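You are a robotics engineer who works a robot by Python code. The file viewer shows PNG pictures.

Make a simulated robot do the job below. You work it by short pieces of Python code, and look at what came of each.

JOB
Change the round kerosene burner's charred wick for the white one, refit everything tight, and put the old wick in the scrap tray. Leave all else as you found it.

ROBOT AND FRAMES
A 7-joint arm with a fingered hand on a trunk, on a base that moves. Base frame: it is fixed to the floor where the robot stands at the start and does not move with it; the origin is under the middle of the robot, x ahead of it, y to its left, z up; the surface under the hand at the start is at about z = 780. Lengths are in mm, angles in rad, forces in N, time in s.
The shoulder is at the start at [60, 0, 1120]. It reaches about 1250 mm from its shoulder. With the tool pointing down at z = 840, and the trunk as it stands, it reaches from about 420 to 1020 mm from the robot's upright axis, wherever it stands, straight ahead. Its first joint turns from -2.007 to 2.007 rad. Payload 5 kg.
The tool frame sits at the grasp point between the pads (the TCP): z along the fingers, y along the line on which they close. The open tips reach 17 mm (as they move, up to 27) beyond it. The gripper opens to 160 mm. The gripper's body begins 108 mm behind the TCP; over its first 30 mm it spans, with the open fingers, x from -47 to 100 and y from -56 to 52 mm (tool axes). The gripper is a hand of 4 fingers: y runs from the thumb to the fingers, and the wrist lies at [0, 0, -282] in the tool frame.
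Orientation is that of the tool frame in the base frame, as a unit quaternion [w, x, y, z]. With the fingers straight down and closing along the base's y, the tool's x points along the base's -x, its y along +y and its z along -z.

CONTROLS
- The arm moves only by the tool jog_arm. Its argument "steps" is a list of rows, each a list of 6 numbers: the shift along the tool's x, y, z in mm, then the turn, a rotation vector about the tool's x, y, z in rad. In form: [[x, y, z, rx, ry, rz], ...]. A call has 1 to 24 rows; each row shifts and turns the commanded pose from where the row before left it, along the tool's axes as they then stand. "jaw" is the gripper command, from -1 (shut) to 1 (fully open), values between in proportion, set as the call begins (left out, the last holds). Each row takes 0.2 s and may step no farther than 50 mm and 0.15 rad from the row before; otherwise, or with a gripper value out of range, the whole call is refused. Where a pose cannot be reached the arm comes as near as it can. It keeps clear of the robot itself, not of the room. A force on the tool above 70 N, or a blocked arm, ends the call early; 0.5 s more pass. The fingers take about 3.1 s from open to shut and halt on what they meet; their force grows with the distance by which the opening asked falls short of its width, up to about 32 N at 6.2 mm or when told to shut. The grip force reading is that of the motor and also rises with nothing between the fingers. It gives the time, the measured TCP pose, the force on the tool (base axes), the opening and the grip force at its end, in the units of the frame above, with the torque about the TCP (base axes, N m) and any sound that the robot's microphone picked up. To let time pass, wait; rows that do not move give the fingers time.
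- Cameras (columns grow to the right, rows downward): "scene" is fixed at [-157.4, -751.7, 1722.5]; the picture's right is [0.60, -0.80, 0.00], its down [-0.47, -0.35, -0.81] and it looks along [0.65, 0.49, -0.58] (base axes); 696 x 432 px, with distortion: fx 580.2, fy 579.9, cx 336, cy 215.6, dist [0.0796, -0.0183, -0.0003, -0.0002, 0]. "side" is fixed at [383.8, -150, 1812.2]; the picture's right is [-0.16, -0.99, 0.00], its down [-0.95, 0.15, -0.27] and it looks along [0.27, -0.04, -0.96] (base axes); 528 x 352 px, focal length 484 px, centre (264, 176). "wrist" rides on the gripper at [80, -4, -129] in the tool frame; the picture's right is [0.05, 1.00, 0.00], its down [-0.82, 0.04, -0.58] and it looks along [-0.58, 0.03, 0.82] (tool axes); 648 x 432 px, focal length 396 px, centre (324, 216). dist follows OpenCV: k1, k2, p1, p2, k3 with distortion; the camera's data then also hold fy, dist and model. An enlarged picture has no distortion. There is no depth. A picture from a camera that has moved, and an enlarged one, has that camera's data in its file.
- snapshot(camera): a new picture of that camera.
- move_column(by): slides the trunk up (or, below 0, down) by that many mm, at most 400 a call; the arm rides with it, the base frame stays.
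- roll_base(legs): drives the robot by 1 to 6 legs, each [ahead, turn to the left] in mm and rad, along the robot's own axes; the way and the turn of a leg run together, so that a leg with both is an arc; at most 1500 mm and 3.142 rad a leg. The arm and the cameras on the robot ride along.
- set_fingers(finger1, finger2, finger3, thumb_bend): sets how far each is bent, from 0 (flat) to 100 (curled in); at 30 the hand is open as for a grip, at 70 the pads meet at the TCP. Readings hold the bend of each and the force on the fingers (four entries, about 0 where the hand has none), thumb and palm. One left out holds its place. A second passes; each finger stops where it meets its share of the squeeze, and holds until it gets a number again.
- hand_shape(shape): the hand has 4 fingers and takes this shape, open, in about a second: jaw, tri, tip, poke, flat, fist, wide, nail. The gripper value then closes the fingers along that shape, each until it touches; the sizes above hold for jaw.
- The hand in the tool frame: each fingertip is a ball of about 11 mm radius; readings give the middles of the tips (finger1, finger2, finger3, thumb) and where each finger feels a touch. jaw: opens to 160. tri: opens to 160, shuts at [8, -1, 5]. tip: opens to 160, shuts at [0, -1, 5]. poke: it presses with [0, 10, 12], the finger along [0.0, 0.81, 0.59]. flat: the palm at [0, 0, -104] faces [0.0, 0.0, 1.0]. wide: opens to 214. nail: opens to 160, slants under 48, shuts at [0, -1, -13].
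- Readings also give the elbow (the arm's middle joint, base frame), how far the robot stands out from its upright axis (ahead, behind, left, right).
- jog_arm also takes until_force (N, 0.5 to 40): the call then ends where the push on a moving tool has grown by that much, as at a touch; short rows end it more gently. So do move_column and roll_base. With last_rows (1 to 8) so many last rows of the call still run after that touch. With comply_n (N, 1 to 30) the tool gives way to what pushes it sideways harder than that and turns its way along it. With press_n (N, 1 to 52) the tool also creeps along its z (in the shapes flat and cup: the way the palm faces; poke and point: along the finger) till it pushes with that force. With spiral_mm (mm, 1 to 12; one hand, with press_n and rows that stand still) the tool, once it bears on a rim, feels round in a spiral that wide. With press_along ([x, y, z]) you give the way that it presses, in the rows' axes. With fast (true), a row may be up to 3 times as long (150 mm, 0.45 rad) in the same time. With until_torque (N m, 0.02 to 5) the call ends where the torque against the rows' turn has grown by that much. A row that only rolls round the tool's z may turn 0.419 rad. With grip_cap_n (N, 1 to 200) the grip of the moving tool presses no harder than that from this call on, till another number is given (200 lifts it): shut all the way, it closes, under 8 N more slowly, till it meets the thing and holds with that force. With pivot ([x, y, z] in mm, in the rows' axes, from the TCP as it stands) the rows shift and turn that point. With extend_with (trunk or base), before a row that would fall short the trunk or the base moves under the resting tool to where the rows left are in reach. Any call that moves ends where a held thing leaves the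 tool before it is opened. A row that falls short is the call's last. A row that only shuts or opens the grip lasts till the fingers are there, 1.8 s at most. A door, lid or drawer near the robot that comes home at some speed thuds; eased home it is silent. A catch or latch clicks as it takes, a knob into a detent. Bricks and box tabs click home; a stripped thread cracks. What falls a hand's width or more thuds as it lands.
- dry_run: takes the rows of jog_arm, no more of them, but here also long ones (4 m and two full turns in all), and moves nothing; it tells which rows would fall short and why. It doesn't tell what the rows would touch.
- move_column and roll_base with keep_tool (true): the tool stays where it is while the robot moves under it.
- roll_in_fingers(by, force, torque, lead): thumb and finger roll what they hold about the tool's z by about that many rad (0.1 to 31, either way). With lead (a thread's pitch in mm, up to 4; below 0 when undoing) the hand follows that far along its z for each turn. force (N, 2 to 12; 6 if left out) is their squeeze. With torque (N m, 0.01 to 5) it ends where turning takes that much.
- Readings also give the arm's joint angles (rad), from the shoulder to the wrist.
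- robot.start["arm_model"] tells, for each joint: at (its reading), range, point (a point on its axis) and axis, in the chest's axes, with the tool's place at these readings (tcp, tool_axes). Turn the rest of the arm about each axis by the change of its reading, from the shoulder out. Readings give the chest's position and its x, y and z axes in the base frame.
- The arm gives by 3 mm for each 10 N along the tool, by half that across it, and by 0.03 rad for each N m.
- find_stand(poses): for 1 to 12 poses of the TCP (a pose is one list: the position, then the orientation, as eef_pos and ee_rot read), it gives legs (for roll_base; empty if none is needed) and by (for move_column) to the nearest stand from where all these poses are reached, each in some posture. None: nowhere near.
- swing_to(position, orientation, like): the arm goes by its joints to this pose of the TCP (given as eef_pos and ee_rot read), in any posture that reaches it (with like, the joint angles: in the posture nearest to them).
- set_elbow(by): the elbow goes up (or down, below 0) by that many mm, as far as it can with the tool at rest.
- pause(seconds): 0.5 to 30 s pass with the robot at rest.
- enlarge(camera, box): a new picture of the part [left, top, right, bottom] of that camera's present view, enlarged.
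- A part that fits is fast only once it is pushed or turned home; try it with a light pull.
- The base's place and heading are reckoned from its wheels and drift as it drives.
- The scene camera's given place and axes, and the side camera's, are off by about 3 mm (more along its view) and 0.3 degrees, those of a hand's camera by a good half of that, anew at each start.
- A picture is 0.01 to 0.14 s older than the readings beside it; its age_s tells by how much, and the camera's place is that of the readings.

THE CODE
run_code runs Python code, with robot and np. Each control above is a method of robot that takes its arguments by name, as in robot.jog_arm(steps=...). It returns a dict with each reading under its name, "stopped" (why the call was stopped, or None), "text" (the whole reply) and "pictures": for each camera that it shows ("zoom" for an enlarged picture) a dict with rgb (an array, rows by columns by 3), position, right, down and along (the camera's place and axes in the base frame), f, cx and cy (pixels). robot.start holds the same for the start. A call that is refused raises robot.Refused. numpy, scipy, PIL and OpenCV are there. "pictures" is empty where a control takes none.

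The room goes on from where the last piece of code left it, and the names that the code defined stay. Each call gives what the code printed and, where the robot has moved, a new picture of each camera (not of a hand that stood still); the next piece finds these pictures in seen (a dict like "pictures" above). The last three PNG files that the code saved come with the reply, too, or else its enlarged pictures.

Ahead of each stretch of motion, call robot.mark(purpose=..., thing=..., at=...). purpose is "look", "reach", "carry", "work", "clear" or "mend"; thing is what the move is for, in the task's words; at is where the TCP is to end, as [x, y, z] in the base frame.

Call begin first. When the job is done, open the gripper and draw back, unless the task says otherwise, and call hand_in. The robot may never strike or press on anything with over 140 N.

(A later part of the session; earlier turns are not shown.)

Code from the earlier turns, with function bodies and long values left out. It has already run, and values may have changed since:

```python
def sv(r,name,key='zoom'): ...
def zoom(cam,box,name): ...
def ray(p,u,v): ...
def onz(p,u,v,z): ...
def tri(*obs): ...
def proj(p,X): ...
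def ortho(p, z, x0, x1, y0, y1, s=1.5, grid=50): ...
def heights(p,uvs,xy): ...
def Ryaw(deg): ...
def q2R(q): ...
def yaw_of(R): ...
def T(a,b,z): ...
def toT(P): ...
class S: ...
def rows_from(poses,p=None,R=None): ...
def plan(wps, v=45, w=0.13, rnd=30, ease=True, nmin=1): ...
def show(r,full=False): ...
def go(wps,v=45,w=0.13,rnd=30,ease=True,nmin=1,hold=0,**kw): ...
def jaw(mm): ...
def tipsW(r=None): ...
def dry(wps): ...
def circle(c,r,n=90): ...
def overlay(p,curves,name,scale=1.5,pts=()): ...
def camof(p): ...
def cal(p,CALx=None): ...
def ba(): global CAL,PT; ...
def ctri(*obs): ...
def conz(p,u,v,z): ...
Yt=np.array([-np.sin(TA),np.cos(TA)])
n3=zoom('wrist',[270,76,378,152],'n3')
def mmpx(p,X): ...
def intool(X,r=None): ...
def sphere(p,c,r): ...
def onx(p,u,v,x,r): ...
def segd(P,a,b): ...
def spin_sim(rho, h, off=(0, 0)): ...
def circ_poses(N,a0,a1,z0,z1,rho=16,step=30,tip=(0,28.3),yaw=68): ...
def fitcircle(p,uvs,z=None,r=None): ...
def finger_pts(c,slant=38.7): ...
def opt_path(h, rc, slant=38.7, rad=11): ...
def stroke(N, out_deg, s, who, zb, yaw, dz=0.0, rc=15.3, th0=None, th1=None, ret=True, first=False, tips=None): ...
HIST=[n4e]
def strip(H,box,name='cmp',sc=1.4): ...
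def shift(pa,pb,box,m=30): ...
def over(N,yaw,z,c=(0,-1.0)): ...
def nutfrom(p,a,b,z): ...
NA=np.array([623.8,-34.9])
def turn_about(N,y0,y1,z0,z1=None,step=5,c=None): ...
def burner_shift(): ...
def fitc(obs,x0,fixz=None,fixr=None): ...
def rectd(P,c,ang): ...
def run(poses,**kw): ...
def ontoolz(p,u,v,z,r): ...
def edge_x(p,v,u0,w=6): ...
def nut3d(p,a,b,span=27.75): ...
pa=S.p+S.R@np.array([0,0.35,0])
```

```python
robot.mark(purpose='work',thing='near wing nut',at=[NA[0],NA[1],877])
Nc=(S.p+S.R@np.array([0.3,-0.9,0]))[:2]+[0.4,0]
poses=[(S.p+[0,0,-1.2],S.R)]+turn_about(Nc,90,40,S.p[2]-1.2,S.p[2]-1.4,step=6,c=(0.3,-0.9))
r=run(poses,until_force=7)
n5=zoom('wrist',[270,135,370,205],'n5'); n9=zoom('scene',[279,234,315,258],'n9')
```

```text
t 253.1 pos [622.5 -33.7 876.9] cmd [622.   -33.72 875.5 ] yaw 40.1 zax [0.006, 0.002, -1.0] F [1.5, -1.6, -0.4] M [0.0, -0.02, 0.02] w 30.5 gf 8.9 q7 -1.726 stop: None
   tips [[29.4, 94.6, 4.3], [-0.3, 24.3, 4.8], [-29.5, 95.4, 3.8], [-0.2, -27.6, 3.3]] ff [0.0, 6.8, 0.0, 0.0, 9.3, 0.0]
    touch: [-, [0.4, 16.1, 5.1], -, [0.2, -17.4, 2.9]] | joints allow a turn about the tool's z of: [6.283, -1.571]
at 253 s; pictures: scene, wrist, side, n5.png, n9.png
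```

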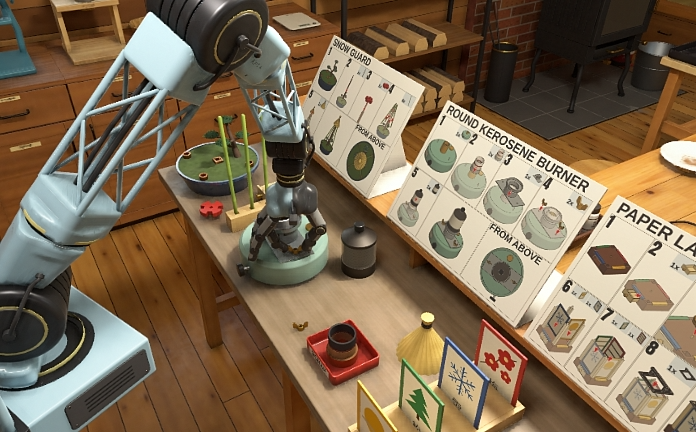

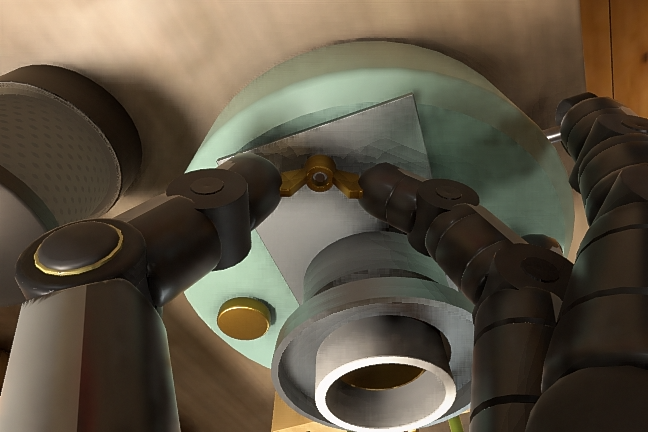

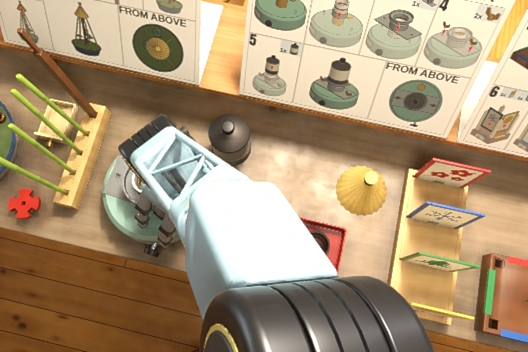

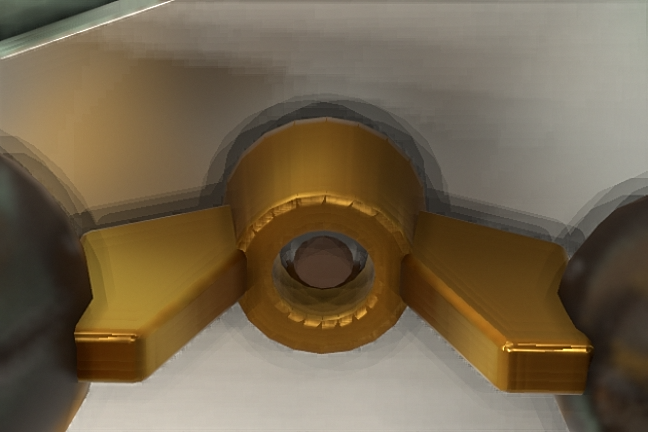

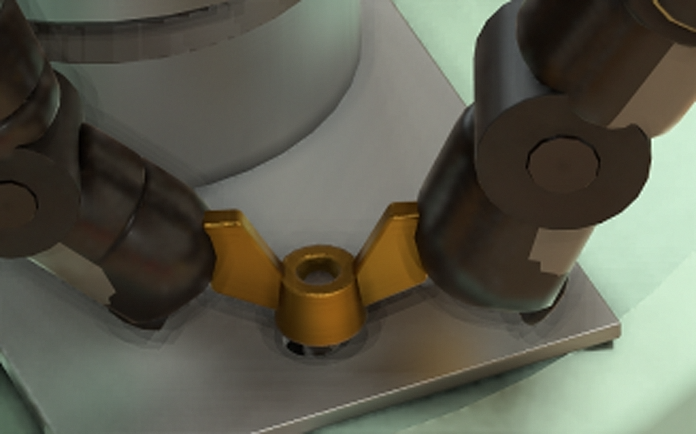

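```python
r=go([(S.p,40)],jaw=jaw(42))
S0=zoom('scene',[225,185,335,290],'S0')
r=go([(S.p+[0,0,23],42),(over(NA,63,902,c=(8,-20)),63)],v=12,w=0.12,rnd=5)
H2=[zoom('scene',[279,234,315,258],'n9')]
upA=4.2
poses=stroke(NA,243,-1,'t',852.3+upA,63,dz=-0.5,th0=20)+stroke(NA,243,-1,'t',852.3+upA-0.5,63,dz=-0.5,th0=10)
r=run(poses); upA-=1
H2.append(zoom('scene',[279,234,315,258],'n9')); print(shift(H2[0],H2[1],(275,275,370,352)),shift(H2[0],H2[1],(540,310,640,370)))
strip([HIST[3]]+H2,(190,130,450,390),sc=1.5)
```

```text
t 254.8 pos [623.8 -33.3 874.9] cmd [622.   -33.72 875.5 ] yaw 40.2 zax [0.006, 0.007, -1.0] F [0.0, 0.4, 0.0] M [0.02, -0.02, 0.0] w 42.0 gf 0.1 q7 -1.728 stop: None
   tips [[30.0, 124.0, -14.2], [0.3, 31.5, 5.2], [-30.8, 123.4, -13.4], [0.0, -34.0, 3.9]] ff [0.1, 0.0, 0.1, 0.1, 0.0, 0.0]
    mean force: [0.34, -0.6, 0.27] | joints allow a turn about the tool's z of: [6.283, -1.571]
t 256.7 pos [609.7 -17.7 901.4] cmd [609.61 -18.69 902.  ] yaw 63.1 zax [0.007, -0.003, -1.0] F [0.6, 0.3, 0.5] M [-0.01, 0.0, 0.01] w 42.7 gf 0.0 q7 -2.058 stop: None
   tips [[29.8, 125.7, -14.6], [-0.6, 32.1, 5.2], [-30.8, 122.1, -13.4], [0.0, -34.0, 3.9]] ff [0.0, 0.0, 0.1, 0.1, 0.0, 0.1]
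    joints allow a turn about the tool's z of: [6.283, -1.222]
t 261.5 pos [584.2 -16.5 901.1] cmd [584.3 -16.6 901.4] yaw 63.2 zax [0.001, 0.003, -1.0] F [-0.6, -0.8, -0.5] M [0.05, -0.03, 0.02] w 42.4 gf 0.1 q7 -2.053 stop: None
   tips [[29.8, 125.7, -14.6], [-0.6, 32.1, 5.2], [-30.8, 122.1, -13.4], [0.4, -33.0, 3.9]] ff [0.0, 0.1, 0.1, 0.1, 0.1, 0.1]
    joints allow a turn about the tool's z of: [6.283, -1.396]
[0.7  4.76 0.91] [-0.    0.01  1.  ]
at 261 s; pictures: scene, wrist, side, S0.png, n9.png, cmp.png
```

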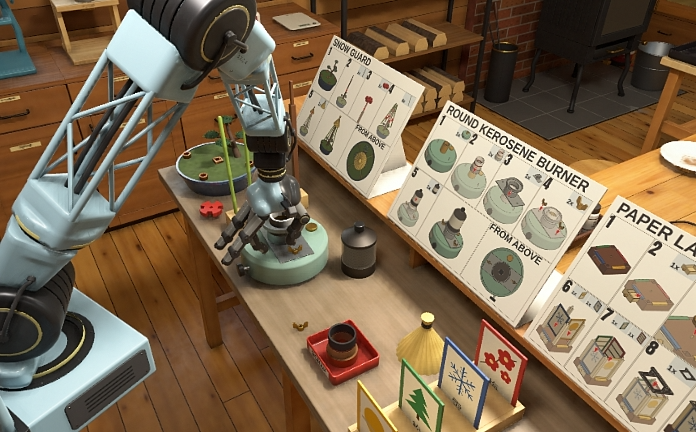

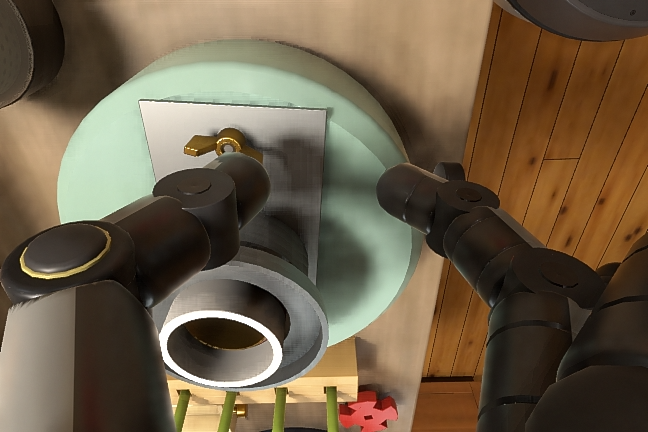

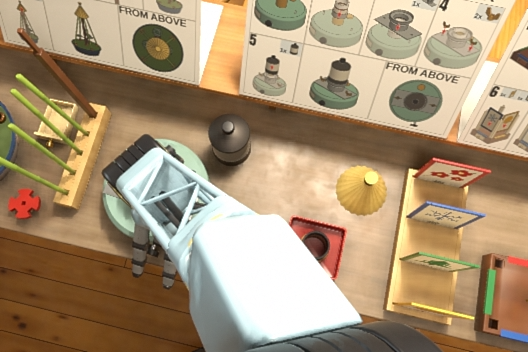

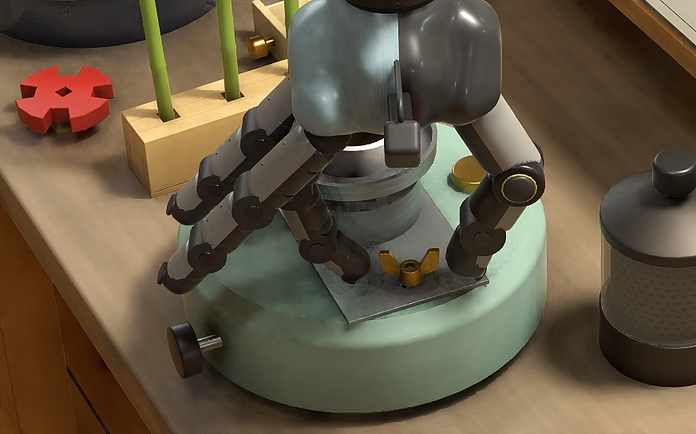

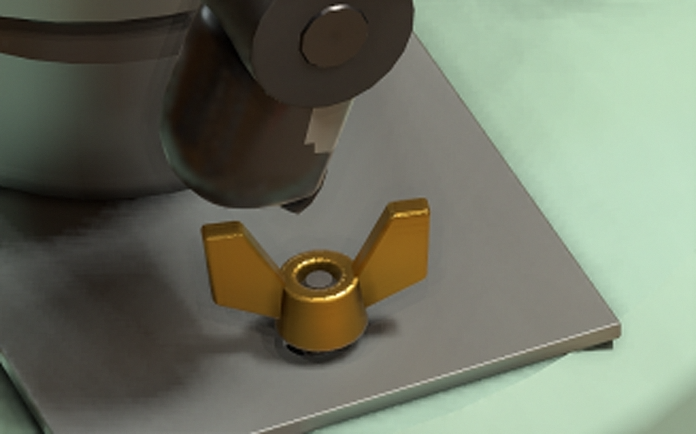

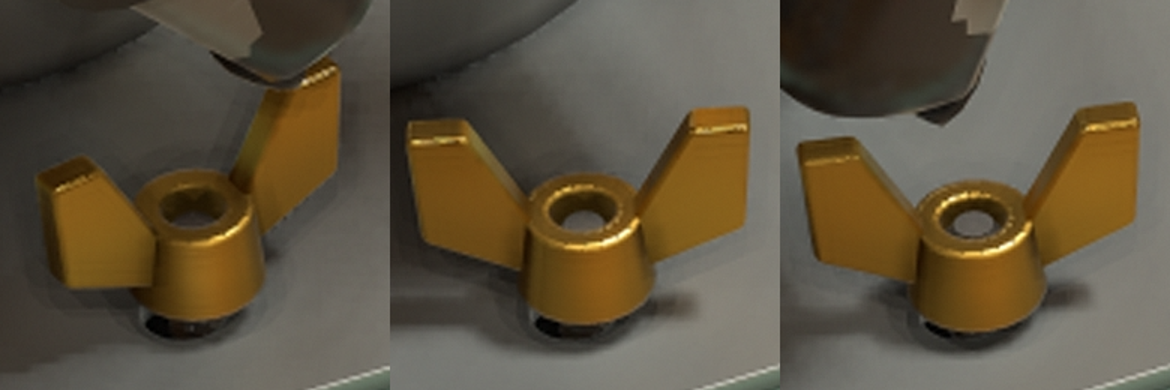

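```python
upA=3.1
for n in (2,2,1):
    poses=[]
    for j in range(n):
        poses+=stroke(NA,243,-1,'t',852.3+upA,63,dz=-0.5,th0=10); upA-=0.5
    r=run(poses); H2.append(zoom('scene',[279,234,315,258],'n9'))
    o=int((3.1-upA)*5); d=shift(H2[-2],H2[-1],(275,275+o,370,345+o)); b=shift(H2[-2],H2[-1],(540,310,640,370)); print(d,b)
    if r['stopped'] or np.abs(b[:2]).max()>4 or not(1.7*n<d[1]<3.4*n): break
strip(H2[1:],(190,130,450,390),sc=1.2); print(upA)
```

```text
t 266.4 pos [585.  -15.1 900.2] cmd [585.37 -16.7  900.3 ] yaw 63.2 zax [0.0, 0.0, -1.0] F [0.2, -0.9, -0.6] M [-0.01, 0.0, 0.03] w 43.0 gf 0.0 q7 -2.051 stop: None
   tips [[29.8, 125.7, -14.6], [-0.6, 32.1, 5.2], [-30.8, 122.1, -13.4], [0.4, -33.0, 3.9]] ff [0.0, 0.0, 0.0, 0.0, 0.1, 0.0]
    joints allow a turn about the tool's z of: [6.283, -1.396]
[-0.8   5.8   0.93] [0.   0.02 1.  ]
t 271.3 pos [586.3 -16.5 900.4] cmd [585.37 -16.7  899.3 ] yaw 63.2 zax [0.001, 0.003, -1.0] F [0.2, 0.0, 1.8] M [0.0, 0.01, 0.0] w 42.4 gf 0.1 q7 -2.047 stop: None
   tips [[29.8, 125.7, -14.6], [-0.6, 32.1, 5.2], [-30.8, 122.1, -13.4], [0.4, -33.0, 3.9]] ff [0.1, 0.0, 0.1, 0.0, 0.0, 0.0]
    joints allow a turn about the tool's z of: [6.283, -1.396]
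[0.46 5.19 0.93] [-0.04 -0.    1.  ]
t 273.8 pos [586.1 -16.6 898.9] cmd [585.37 -16.7  898.8 ] yaw 63.2 zax [-0.001, 0.002, -1.0] F [0.6, -0.5, -0.5] M [0.01, 0.03, -0.01] w 42.4 gf 0.0 q7 -2.042 stop: None
   tips [[29.8, 125.7, -14.6], [-0.6, 32.1, 5.2], [-30.8, 122.1, -13.4], [0.4, -33.0, 3.9]] ff [0.0, 0.0, 0.0, 0.0, 0.0, 0.0]
    joints allow a turn about the tool's z of: [6.283, -1.396]
[0.35 2.49 0.95] [0.01 0.01 1.  ]
0.6000000000000001
at 274 s; pictures: scene, wrist, side, n9.png, cmp.png
```

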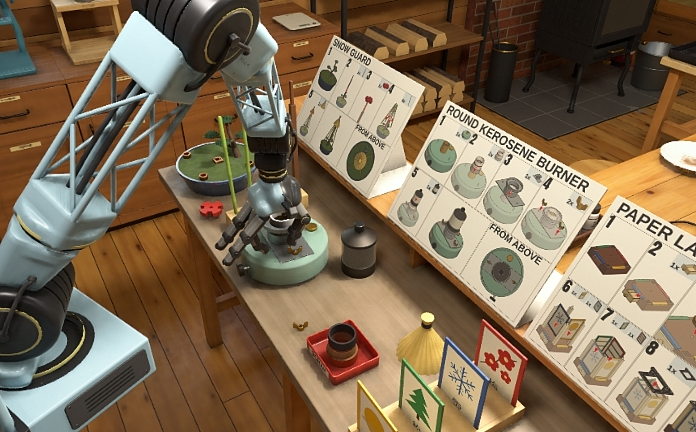

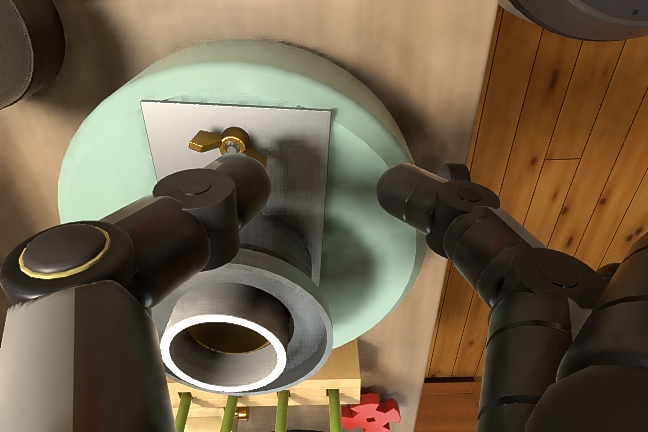

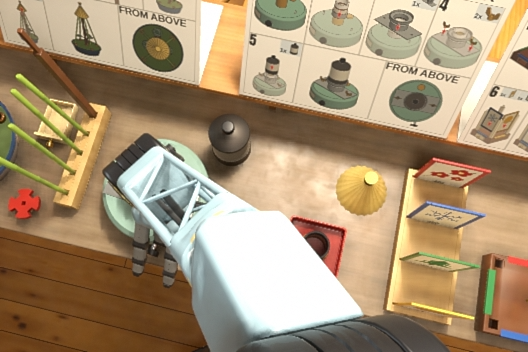

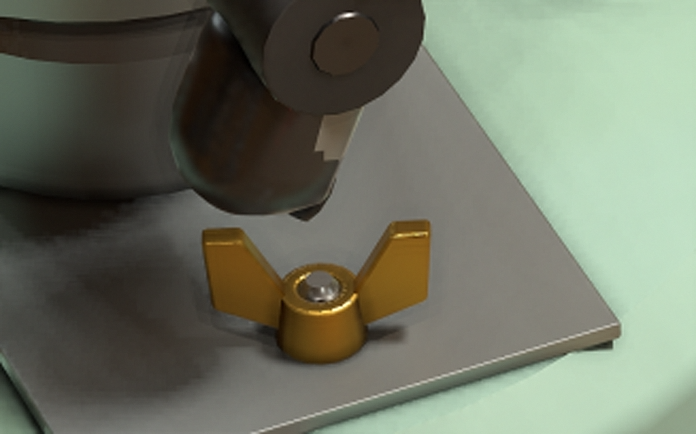

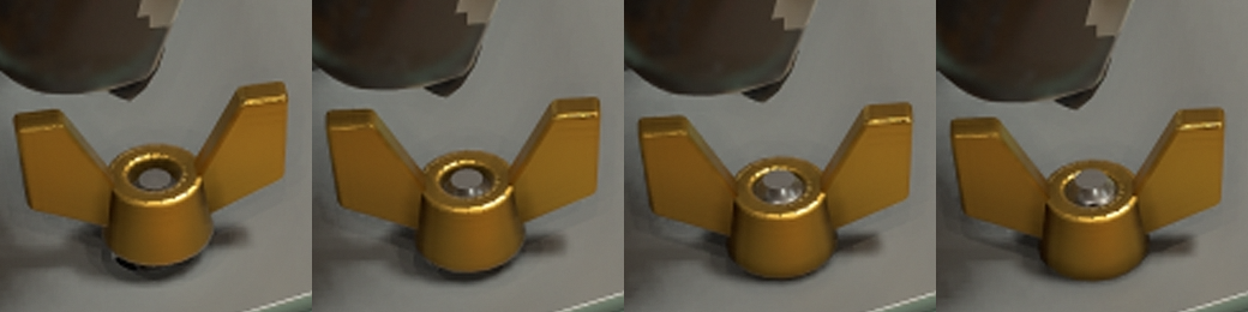

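```python
d=shift(HIST[0],H2[-1],(285,300,360,365)); print(d,'left about',1.27-d[1]/5.3)
poses=stroke(NA,243,-1,'t',852.3+0.6,63,dz=-0.5,th0=10)+stroke(NA,243,-1,'t',852.3+0.1,63,dz=-0.1,th0=10)
r=run(poses,until_force=4.5)
H2.append(zoom('scene',[279,234,315,258],'n9')); print(shift(H2[-2],H2[-1],(540,310,640,370)))
n5=zoom('wrist',[150,100,350,230],'n5')
```

```text
[1.95 3.24 0.77] left about 0.6594929705925707
t 279.3 pos [574.5 -23.1 876.1] cmd [573.59 -17.62 875.77] yaw 62.9 zax [0.001, 0.003, -1.0] F [-0.3, 0.8, -0.1] M [-0.05, 0.02, 0.0] w 42.4 gf 0.1 q7 -2.012 stop: stopped in row 10: the force on the tool changed by as much as was asked; the commanded pose now lies on the row's line, as far along as the tool got
   tips [[29.8, 125.7, -14.6], [-0.6, 32.1, 5.2], [-30.8, 122.1, -13.4], [0.2, -31.6, 3.2]] ff [0.0, 0.1, 0.0, 0.0, 0.0, 0.0]
    joints allow a turn about the tool's z of: [6.283, -1.396] | stopped in row 10: the force on the tool changed by as much as was asked; the commanded pose now lies on the row's line, as far along as the tool got
[0.17 0.11 1.  ]
at 279 s; pictures: scene, wrist, side, n9.png, n5.png
```

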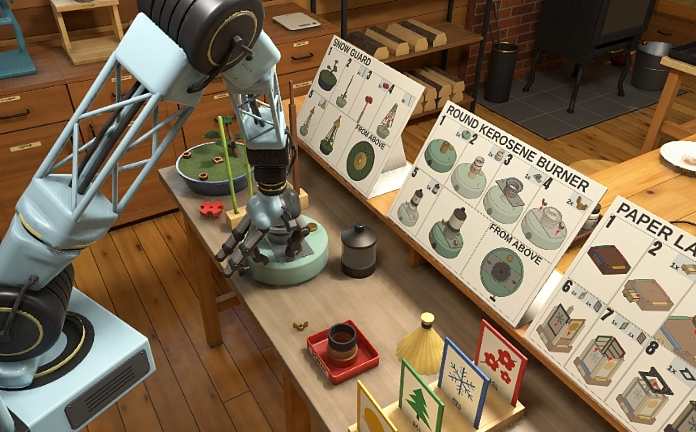

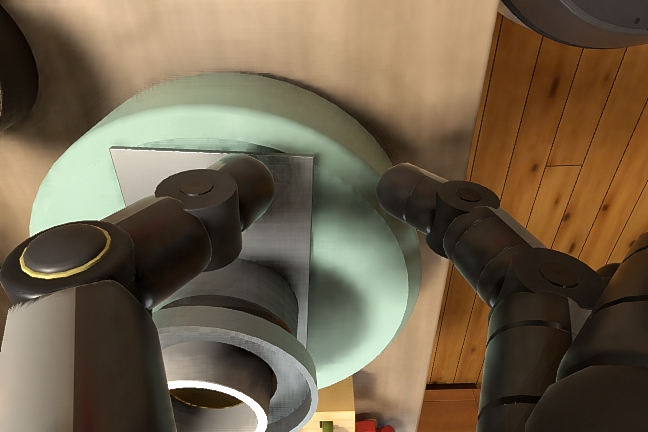

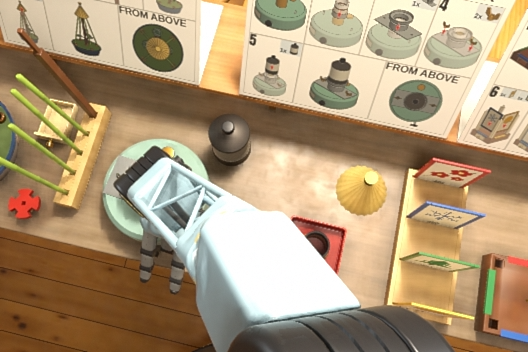

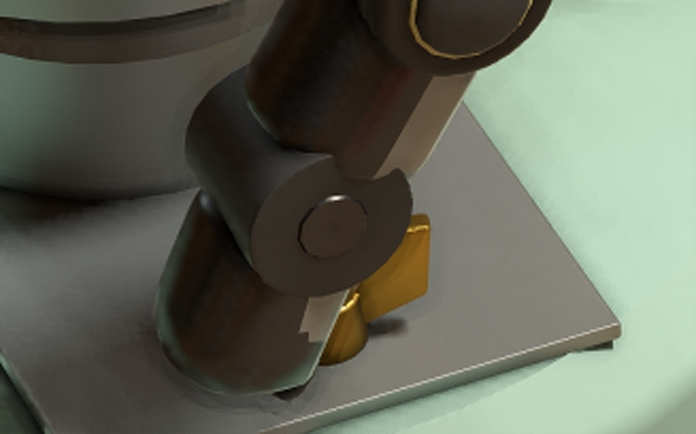

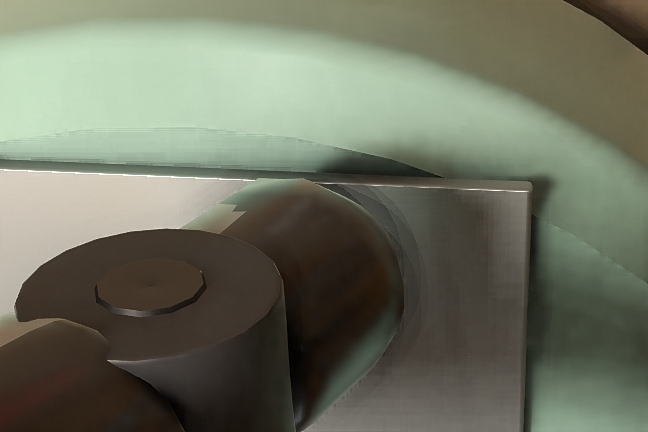

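```python
S.p=np.array([574.0,-23.0,876.0]); S.R=Ryaw(63)
ps=stroke(NA,243,-1,'t',852.4,63,dz=-0.1,th0=8,th1=128,ret=False)
up=[(S.p+[0,0,11],S.R),(np.r_[0.75*S.p[:2]+0.25*ps[0][0][:2],ps[0][0][2]+1],S.R)]
r=run(up+ps[:2])
H2.append(zoom('scene',[279,234,315,258],'n9'))
r=run(ps[2:],until_force=4.5)
H2.append(zoom('scene',[279,234,315,258],'n9b')); print(shift(H2[-2],H2[-1],(540,310,640,370)))
n5=zoom('wrist',[150,100,350,260],'n5')
```

```text
t 280.6 pos [615.3 -12.2 881.8] cmd [615.22 -12.32 882.6 ] yaw 62.9 zax [0.001, 0.003, -1.0] F [-0.6, 0.0, 0.0] M [0.02, -0.05, -0.01] w 42.6 gf 0.1 q7 -2.028 stop: None
   tips [[29.8, 125.7, -14.6], [-0.6, 32.1, 5.2], [-30.8, 122.1, -13.4], [0.2, -33.7, 4.1]] ff [0.1, 0.0, 0.0, 0.0, 0.1, 0.0]
    joints allow a turn about the tool's z of: [6.283, -1.222]
t 282.9 pos [604.6 -44.5 877.1] cmd [604.89 -41.73 876.54] yaw 62.7 zax [-0.002, 0.003, -1.0] F [-0.9, -4.3, -0.4] M [0.0, 0.02, -0.14] w 42.0 gf 0.1 q7 -2.066 stop: stopped in row 5: the force on the tool changed by as much as was asked; the commanded pose now lies on the row's line, as far along as the tool got
   tips [[29.8, 125.7, -14.6], [-0.6, 32.1, 5.2], [-30.8, 122.1, -13.4], [-0.4, -31.5, 4.8]] ff [0.0, 0.0, 0.0, 0.0, 4.3, 0.1]
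    touch: [-, -, -, [-9.9, -27.2, 3.8]] | joints allow a turn about the tool's z of: [6.283, -1.222] | stopped in row 5: the force on the tool changed by as much as was asked; the commanded pose now lies on the row's line, as far along as the tool got
[0.32 0.18 0.91]
at 283 s; pictures: scene, wrist, side, n9.png, n9b.png, n5.png
```

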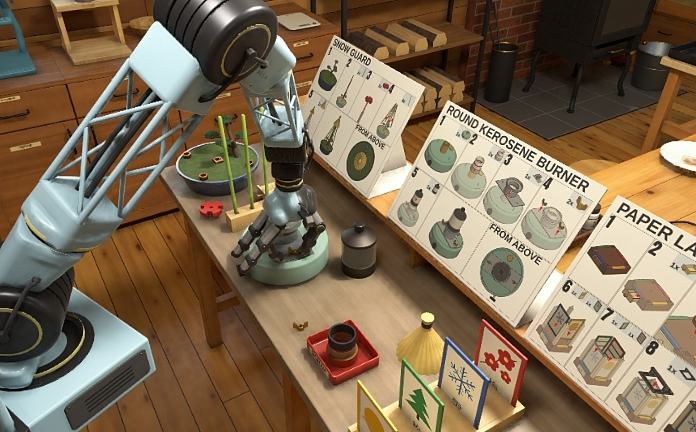

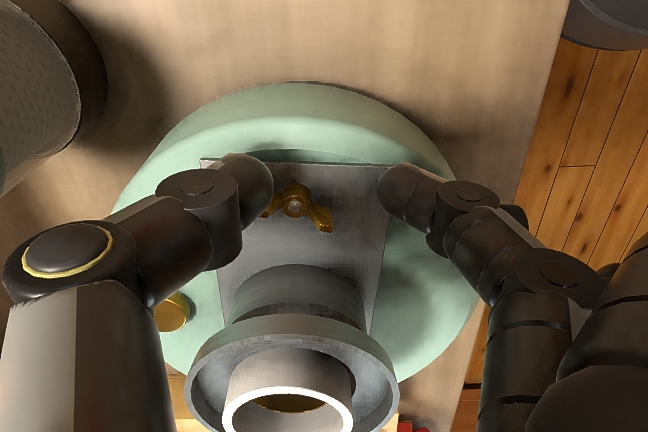

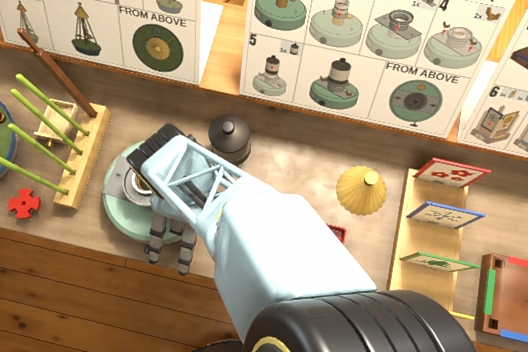

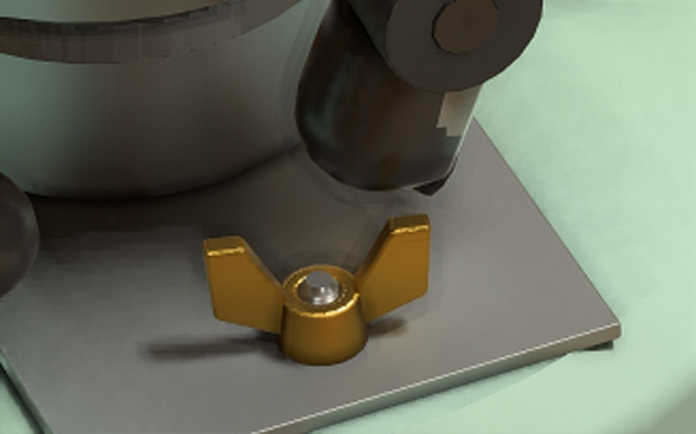

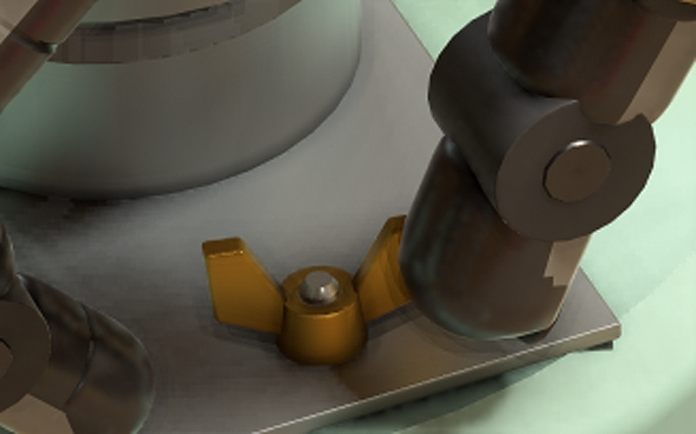

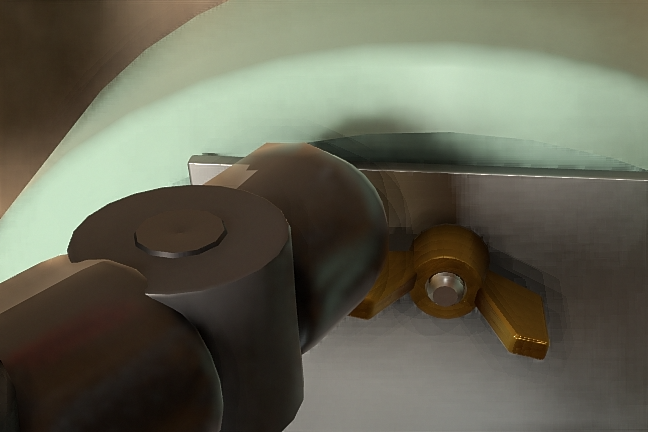

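```python
S.p=np.array([604.9,-43.0,877.0]); S.R=Ryaw(63)
r=go([(S.p+[-0.5,-3.5,4],63),(S.p+[0,-2,20],61),(over(NA,50,894),50)],v=10,rnd=4,hold=1,jaw=jaw(44))
n5=zoom('wrist',[240,100,400,210],'n5')
```

```text
t 284.7 pos [623.3 -34.3 893.1] cmd [623.03 -34.26 894.  ] yaw 49.9 zax [-0.001, 0.002, -1.0] F [-0.7, 0.0, 0.0] M [0.0, 0.02, 0.02] w 45.1 gf 0.1 q7 -1.901 stop: None
   tips [[29.8, 125.7, -14.6], [0.7, 32.4, 5.8], [-30.8, 122.1, -13.4], [-0.2, -34.7, 3.8]] ff [0.0, 0.1, 0.1, 0.0, 0.1, 0.0]
    joints allow a turn about the tool's z of: [6.283, -1.396]
at 285 s; pictures: scene, wrist, side, n5.png
```

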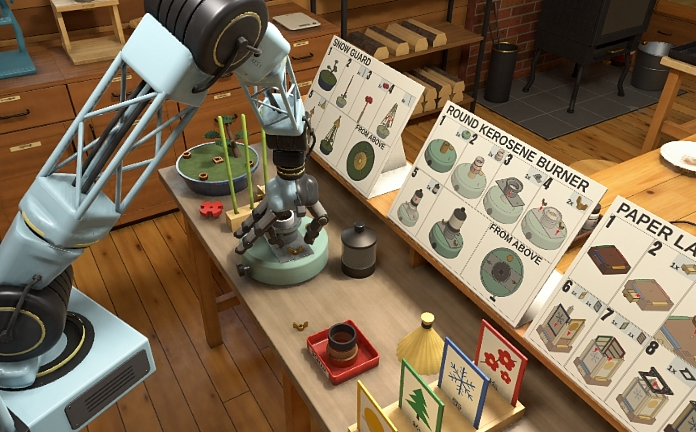

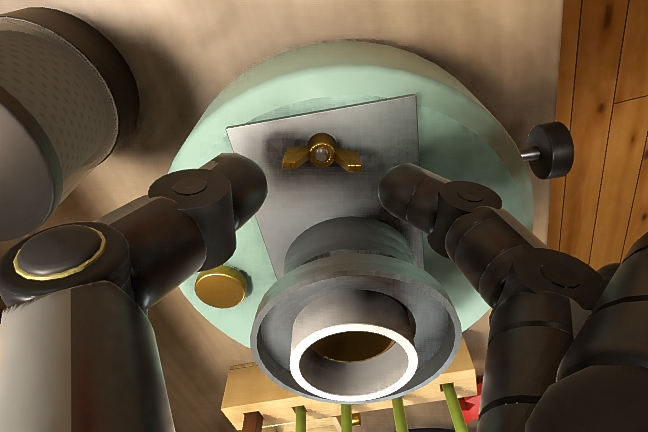

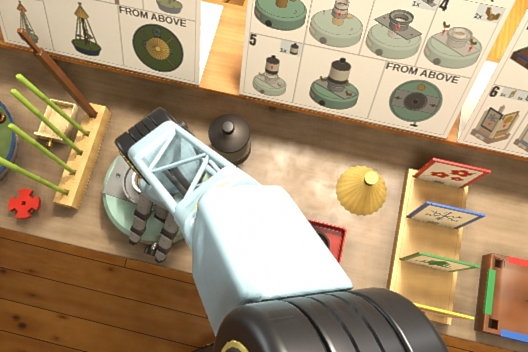

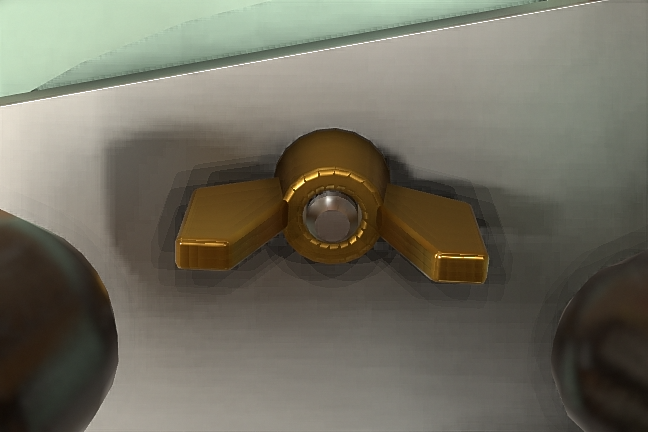

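```python
def rise(p,a,b,s):
    st=conz(p,*s,864); zs=np.arange(870,880,0.05)
    e=[np.linalg.norm(((conz(p,*a,z)+conz(p,*b,z))/2-st)[:2]) for z in zs]; return zs[int(np.argmin(e))]-864
print('wing top over stud top: now',rise(n5,(203,255),(461,268),(331,223)),'start',rise(n3,(331,103),(317,384),(323.5,215.5)))
m,ang=nut3d(n5,(203,255),(461,268)); print(intool(m),ang)
yA=ang-90+1.5
d=q2R(S.last['ee_rot'])@(intool(m)-[1.3,-0.8,0]); pg=np.r_[S.p[:2]+d[:2],874.0]
r=go([(pg+[0,0,10],yA),(pg,yA)],v=6,rnd=3,jaw=jaw(40))
n6=zoom('wrist',[240,125,400,235],'n6')
```

```text
wing top over stud top: now 9.149999999997135 start 8.64999999999759
[ 1.97 -1.29 18.96] 139.22919653731287
t 286.3 pos [622.4 -35.9 873.5] cmd [622.96 -35.06 874.  ] yaw 50.3 zax [-0.003, 0.001, -1.0] F [0.4, 0.5, 0.0] M [0.01, 0.02, 0.0] w 39.5 gf 0.1 q7 -1.885 stop: None
   tips [[29.8, 125.7, -14.6], [-0.3, 30.2, 6.3], [-29.3, 124.2, -15.6], [0.8, -31.5, 4.9]] ff [0.0, 0.1, 0.0, 0.0, 0.0, 0.0]
    joints allow a turn about the tool's z of: [6.283, -1.396]
at 286 s; pictures: scene, wrist, side, n6.png
```

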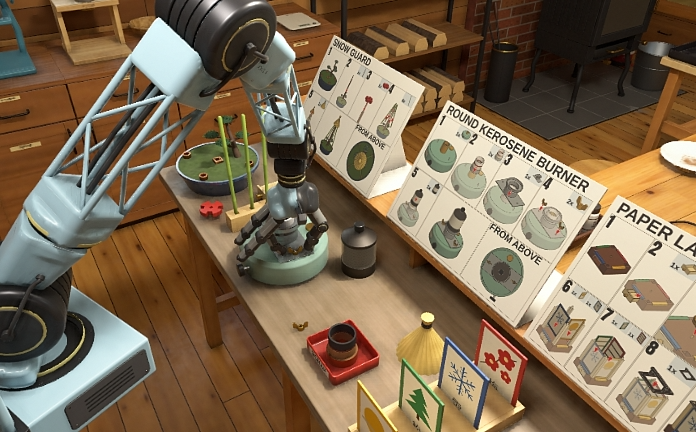

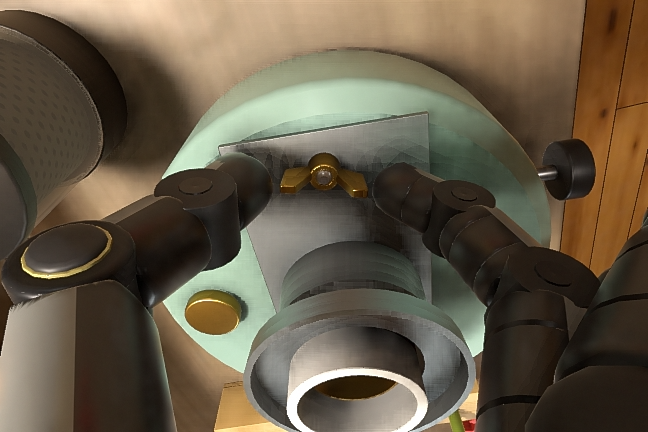

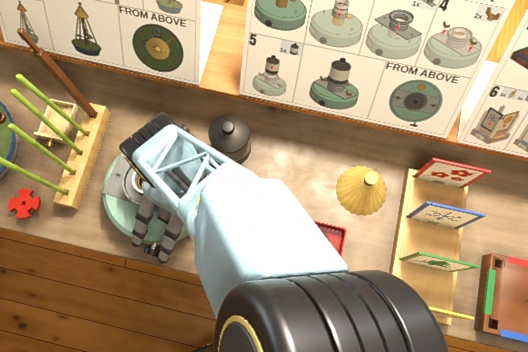

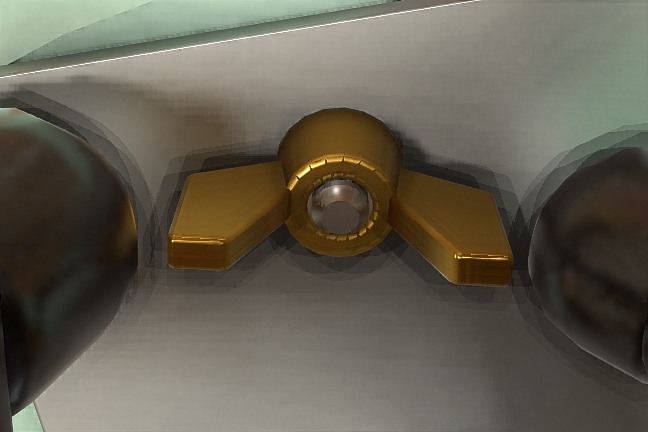

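```python
pg=S.p+S.R@np.array([0.2,0.9,0])
r=go([(pg,yA)],hold=5,jaw=-1,grip_cap_n=16)
n6=zoom('wrist',[240,125,400,235],'n6'); A0=zoom('scene',[279,234,315,258],'A0')
if r['finger forces'][1]>8 and r['finger forces'][4]>8:
    Nc=(S.p+S.R@np.array([0.3,-0.8,0]))[:2]
    r=run(turn_about(Nc,yA,35,S.p[2],step=1.3,c=(0.3,-0.8))+[],until_torque=0.25)
    n7=zoom('wrist',[240,125,400,235],'n7'); A1=zoom('scene',[279,234,315,258],'A1'); print(shift(A0,A1,(540,310,640,370)))
```

```text
t 289.1 pos [622.3 -35.  873.2] cmd [622.14 -34.64 874.  ] yaw 50.3 zax [-0.004, 0.003, -1.0] F [-0.2, 0.3, -0.6] M [0.0, 0.03, -0.02] w 28.9 gf 15.5 q7 -1.885 stop: None
   tips [[29.7, 94.5, 3.7], [-0.6, 24.3, 5.5], [-30.0, 99.2, 2.3], [-0.1, -27.6, 4.2]] ff [0.1, 14.3, 0.1, 0.1, 14.3, 0.0]
    mean force: [0.33, -0.37, 0.14] | touch: [-, [-0.1, 16.0, 5.1], -, [-0.4, -17.3, 3.6]] | joints allow a turn about the tool's z of: [6.283, -1.396]
t 291.9 pos [622.3 -35.3 873.3] cmd [622.35 -34.55 874.  ] yaw 35.2 zax [0.001, 0.003, -1.0] F [1.2, 1.9, -0.6] M [0.07, 0.0, 0.14] w 28.5 gf 15.8 q7 -1.67 stop: None
   tips [[29.7, 94.5, 3.7], [-0.6, 24.3, 5.5], [-30.0, 99.2, 2.3], [-0.1, -27.6, 4.2]] ff [0.0, 15.1, 0.1, 0.0, 14.5, 0.1]
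    touch: [-, [0.3, 16.7, 4.9], -, [0.0, -16.9, 2.9]] | joints allow a turn about the tool's z of: [6.283, -1.745]
[0.33 0.26 0.94]
at 292 s; pictures: scene, wrist, side, A0.png, n7.png, A1.png
```

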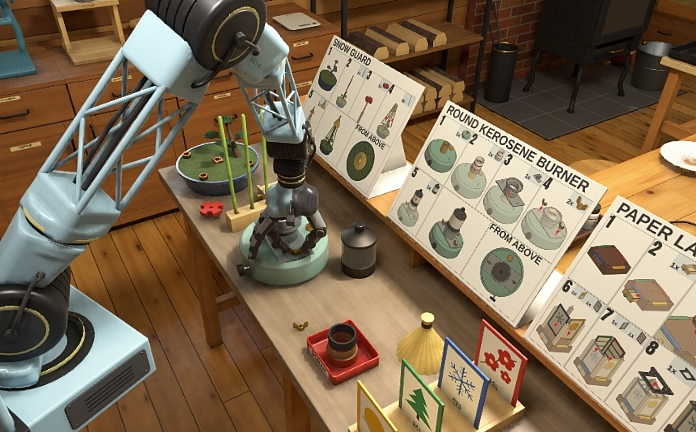

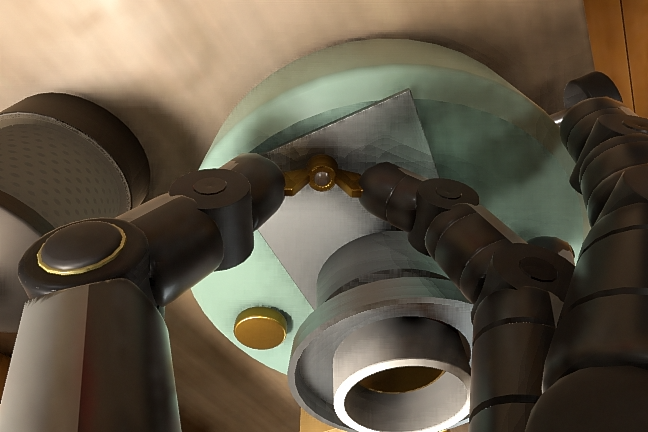

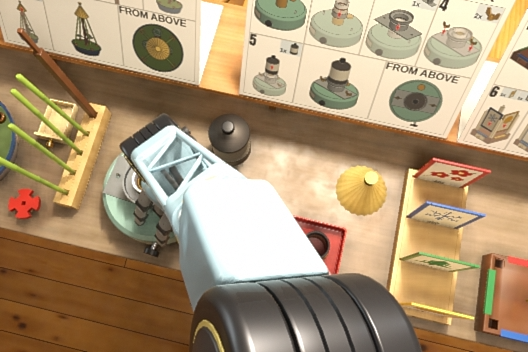

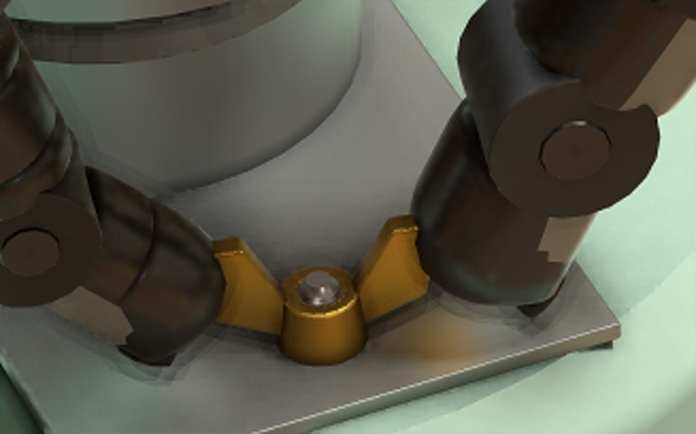

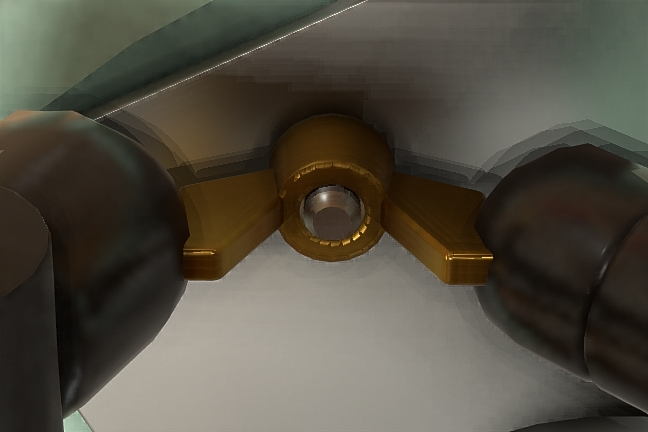

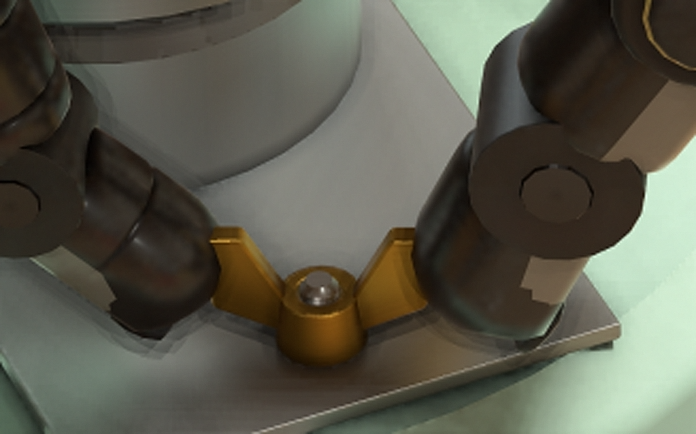

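```python
q=robot.snapshot(camera='side'); print(q.keys()); print(q['text'])
if 'moment' in q:
    M=np.array([robot.snapshot(camera='side')['moment'] for i in range(12)]); print(M.mean(0).round(3).tolist(),M.std(0).round(3).tolist())
m,ang=nut3d(n7,(192,264),(474,270)); print(ang)
```

```text
dict_keys(['stopped', 'text', 'taken', 'pictures'])
taken
126.23235523302475
at 292 s; pictures: none, as the robot has not moved
```

```python
r=go([(S.p,35)],jaw=jaw(47))
NAc=Nc.copy(); print(NAc)
r=run(turn_about(NAc,35,91,874.5,876,step=7,c=(0.3,-0.5)))
r=go([(S.p,91)],jaw=jaw(16))
n6=zoom('wrist',[240,125,400,235],'n6')
```

```text
t 293.4 pos [622.6 -35.6 874.4] cmd [622.35 -34.55 874.  ] yaw 34.9 zax [-0.001, 0.002, -1.0] F [0.3, -0.2, -0.2] M [0.01, 0.0, 0.02] w 46.4 gf 0.0 q7 -1.669 stop: None
   tips [[30.4, 123.7, -13.8], [-0.1, 33.5, 6.6], [-30.5, 114.9, -6.7], [0.0, -35.4, 3.7]] ff [0.0, 0.0, 0.1, 0.0, 0.1, 0.1]
    mean force: [0.62, 0.36, -1.25] | joints allow a turn about the tool's z of: [6.283, -1.745]
[622.56 -35.38]
t 295.6 pos [621.6 -34.7 877.1] cmd [622.06 -35.09 876.  ] yaw 91.0 zax [-0.001, 0.004, -1.0] F [-0.1, -0.2, -0.7] M [0.01, 0.04, 0.02] w 46.4 gf 0.0 q7 -2.475 stop: None
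   tips [[30.5, 125.0, -14.2], [-0.1, 33.5, 6.6], [-30.5, 114.9, -6.7], [0.0, -35.4, 3.7]] ff [0.1, 0.0, 0.0, 0.0, 0.0, 0.0]
    joints allow a turn about the tool's z of: [6.283, -0.698]
t 297.1 pos [621.6 -34.7 877. ] cmd [622.06 -35.09 876.  ] yaw 90.8 zax [-0.001, 0.004, -1.0] F [-0.6, -0.8, 0.0] M [-0.02, 0.01, 0.07] w 15.0 gf 0.0 q7 -2.473 stop: None
   tips [[30.4, 119.6, -10.9], [-0.2, 12.1, 4.5], [-29.4, 117.6, -7.8], [-0.3, -17.0, 2.0]] ff [0.0, 2.0, 0.0, 0.0, 1.9, 0.0]
    mean force: [0.19, -0.11, -0.05] | touch: [-, [-6.4, 6.6, 6.2], -, [7.5, -7.7, 3.9]] | joints allow a turn about the tool's z of: [6.283, -0.698]
at 297 s; pictures: scene, wrist, side, n6.png
```

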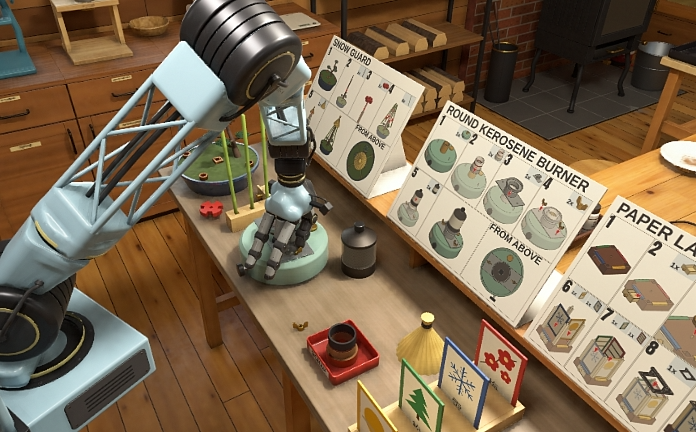

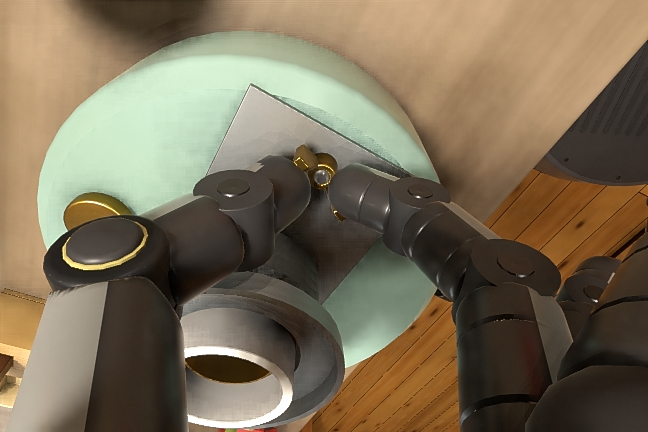

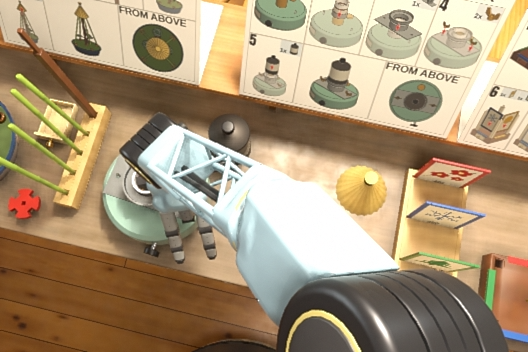

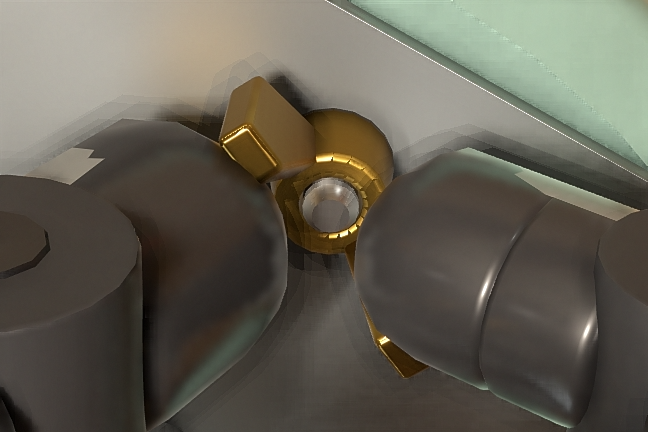

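```python
r=run(turn_about(NAc+[0.3,0],91,58,876,step=1.5,c=(0.3,-0.5)),until_torque=0.18)
n7=zoom('wrist',[240,125,400,235],'n7'); A1=zoom('scene',[279,234,315,258],'A1'); print(shift(A0,A1,(540,310,640,370)))
```

```text
t 302.7 pos [623.  -36.  877.5] cmd [622.6  -34.86 876.  ] yaw 58.2 zax [0.0, 0.0, -1.0] F [0.6, -1.3, -0.4] M [-0.02, -0.01, 0.18] w 16.6 gf 0.1 q7 -1.998 stop: None
   tips [[30.2, 124.4, -14.0], [-0.4, 18.7, 5.7], [-29.6, 123.1, -13.2], [-0.7, -21.3, 4.0]] ff [0.0, 5.9, 0.1, 0.1, 5.9, 0.0]
    touch: [-, [-6.3, 16.0, 5.7], -, [8.4, -14.6, 4.2]] | joints allow a turn about the tool's z of: [6.283, -1.396]
[0.31 0.03 0.95]
at 303 s; pictures: scene, wrist, side, n7.png, A1.png
```

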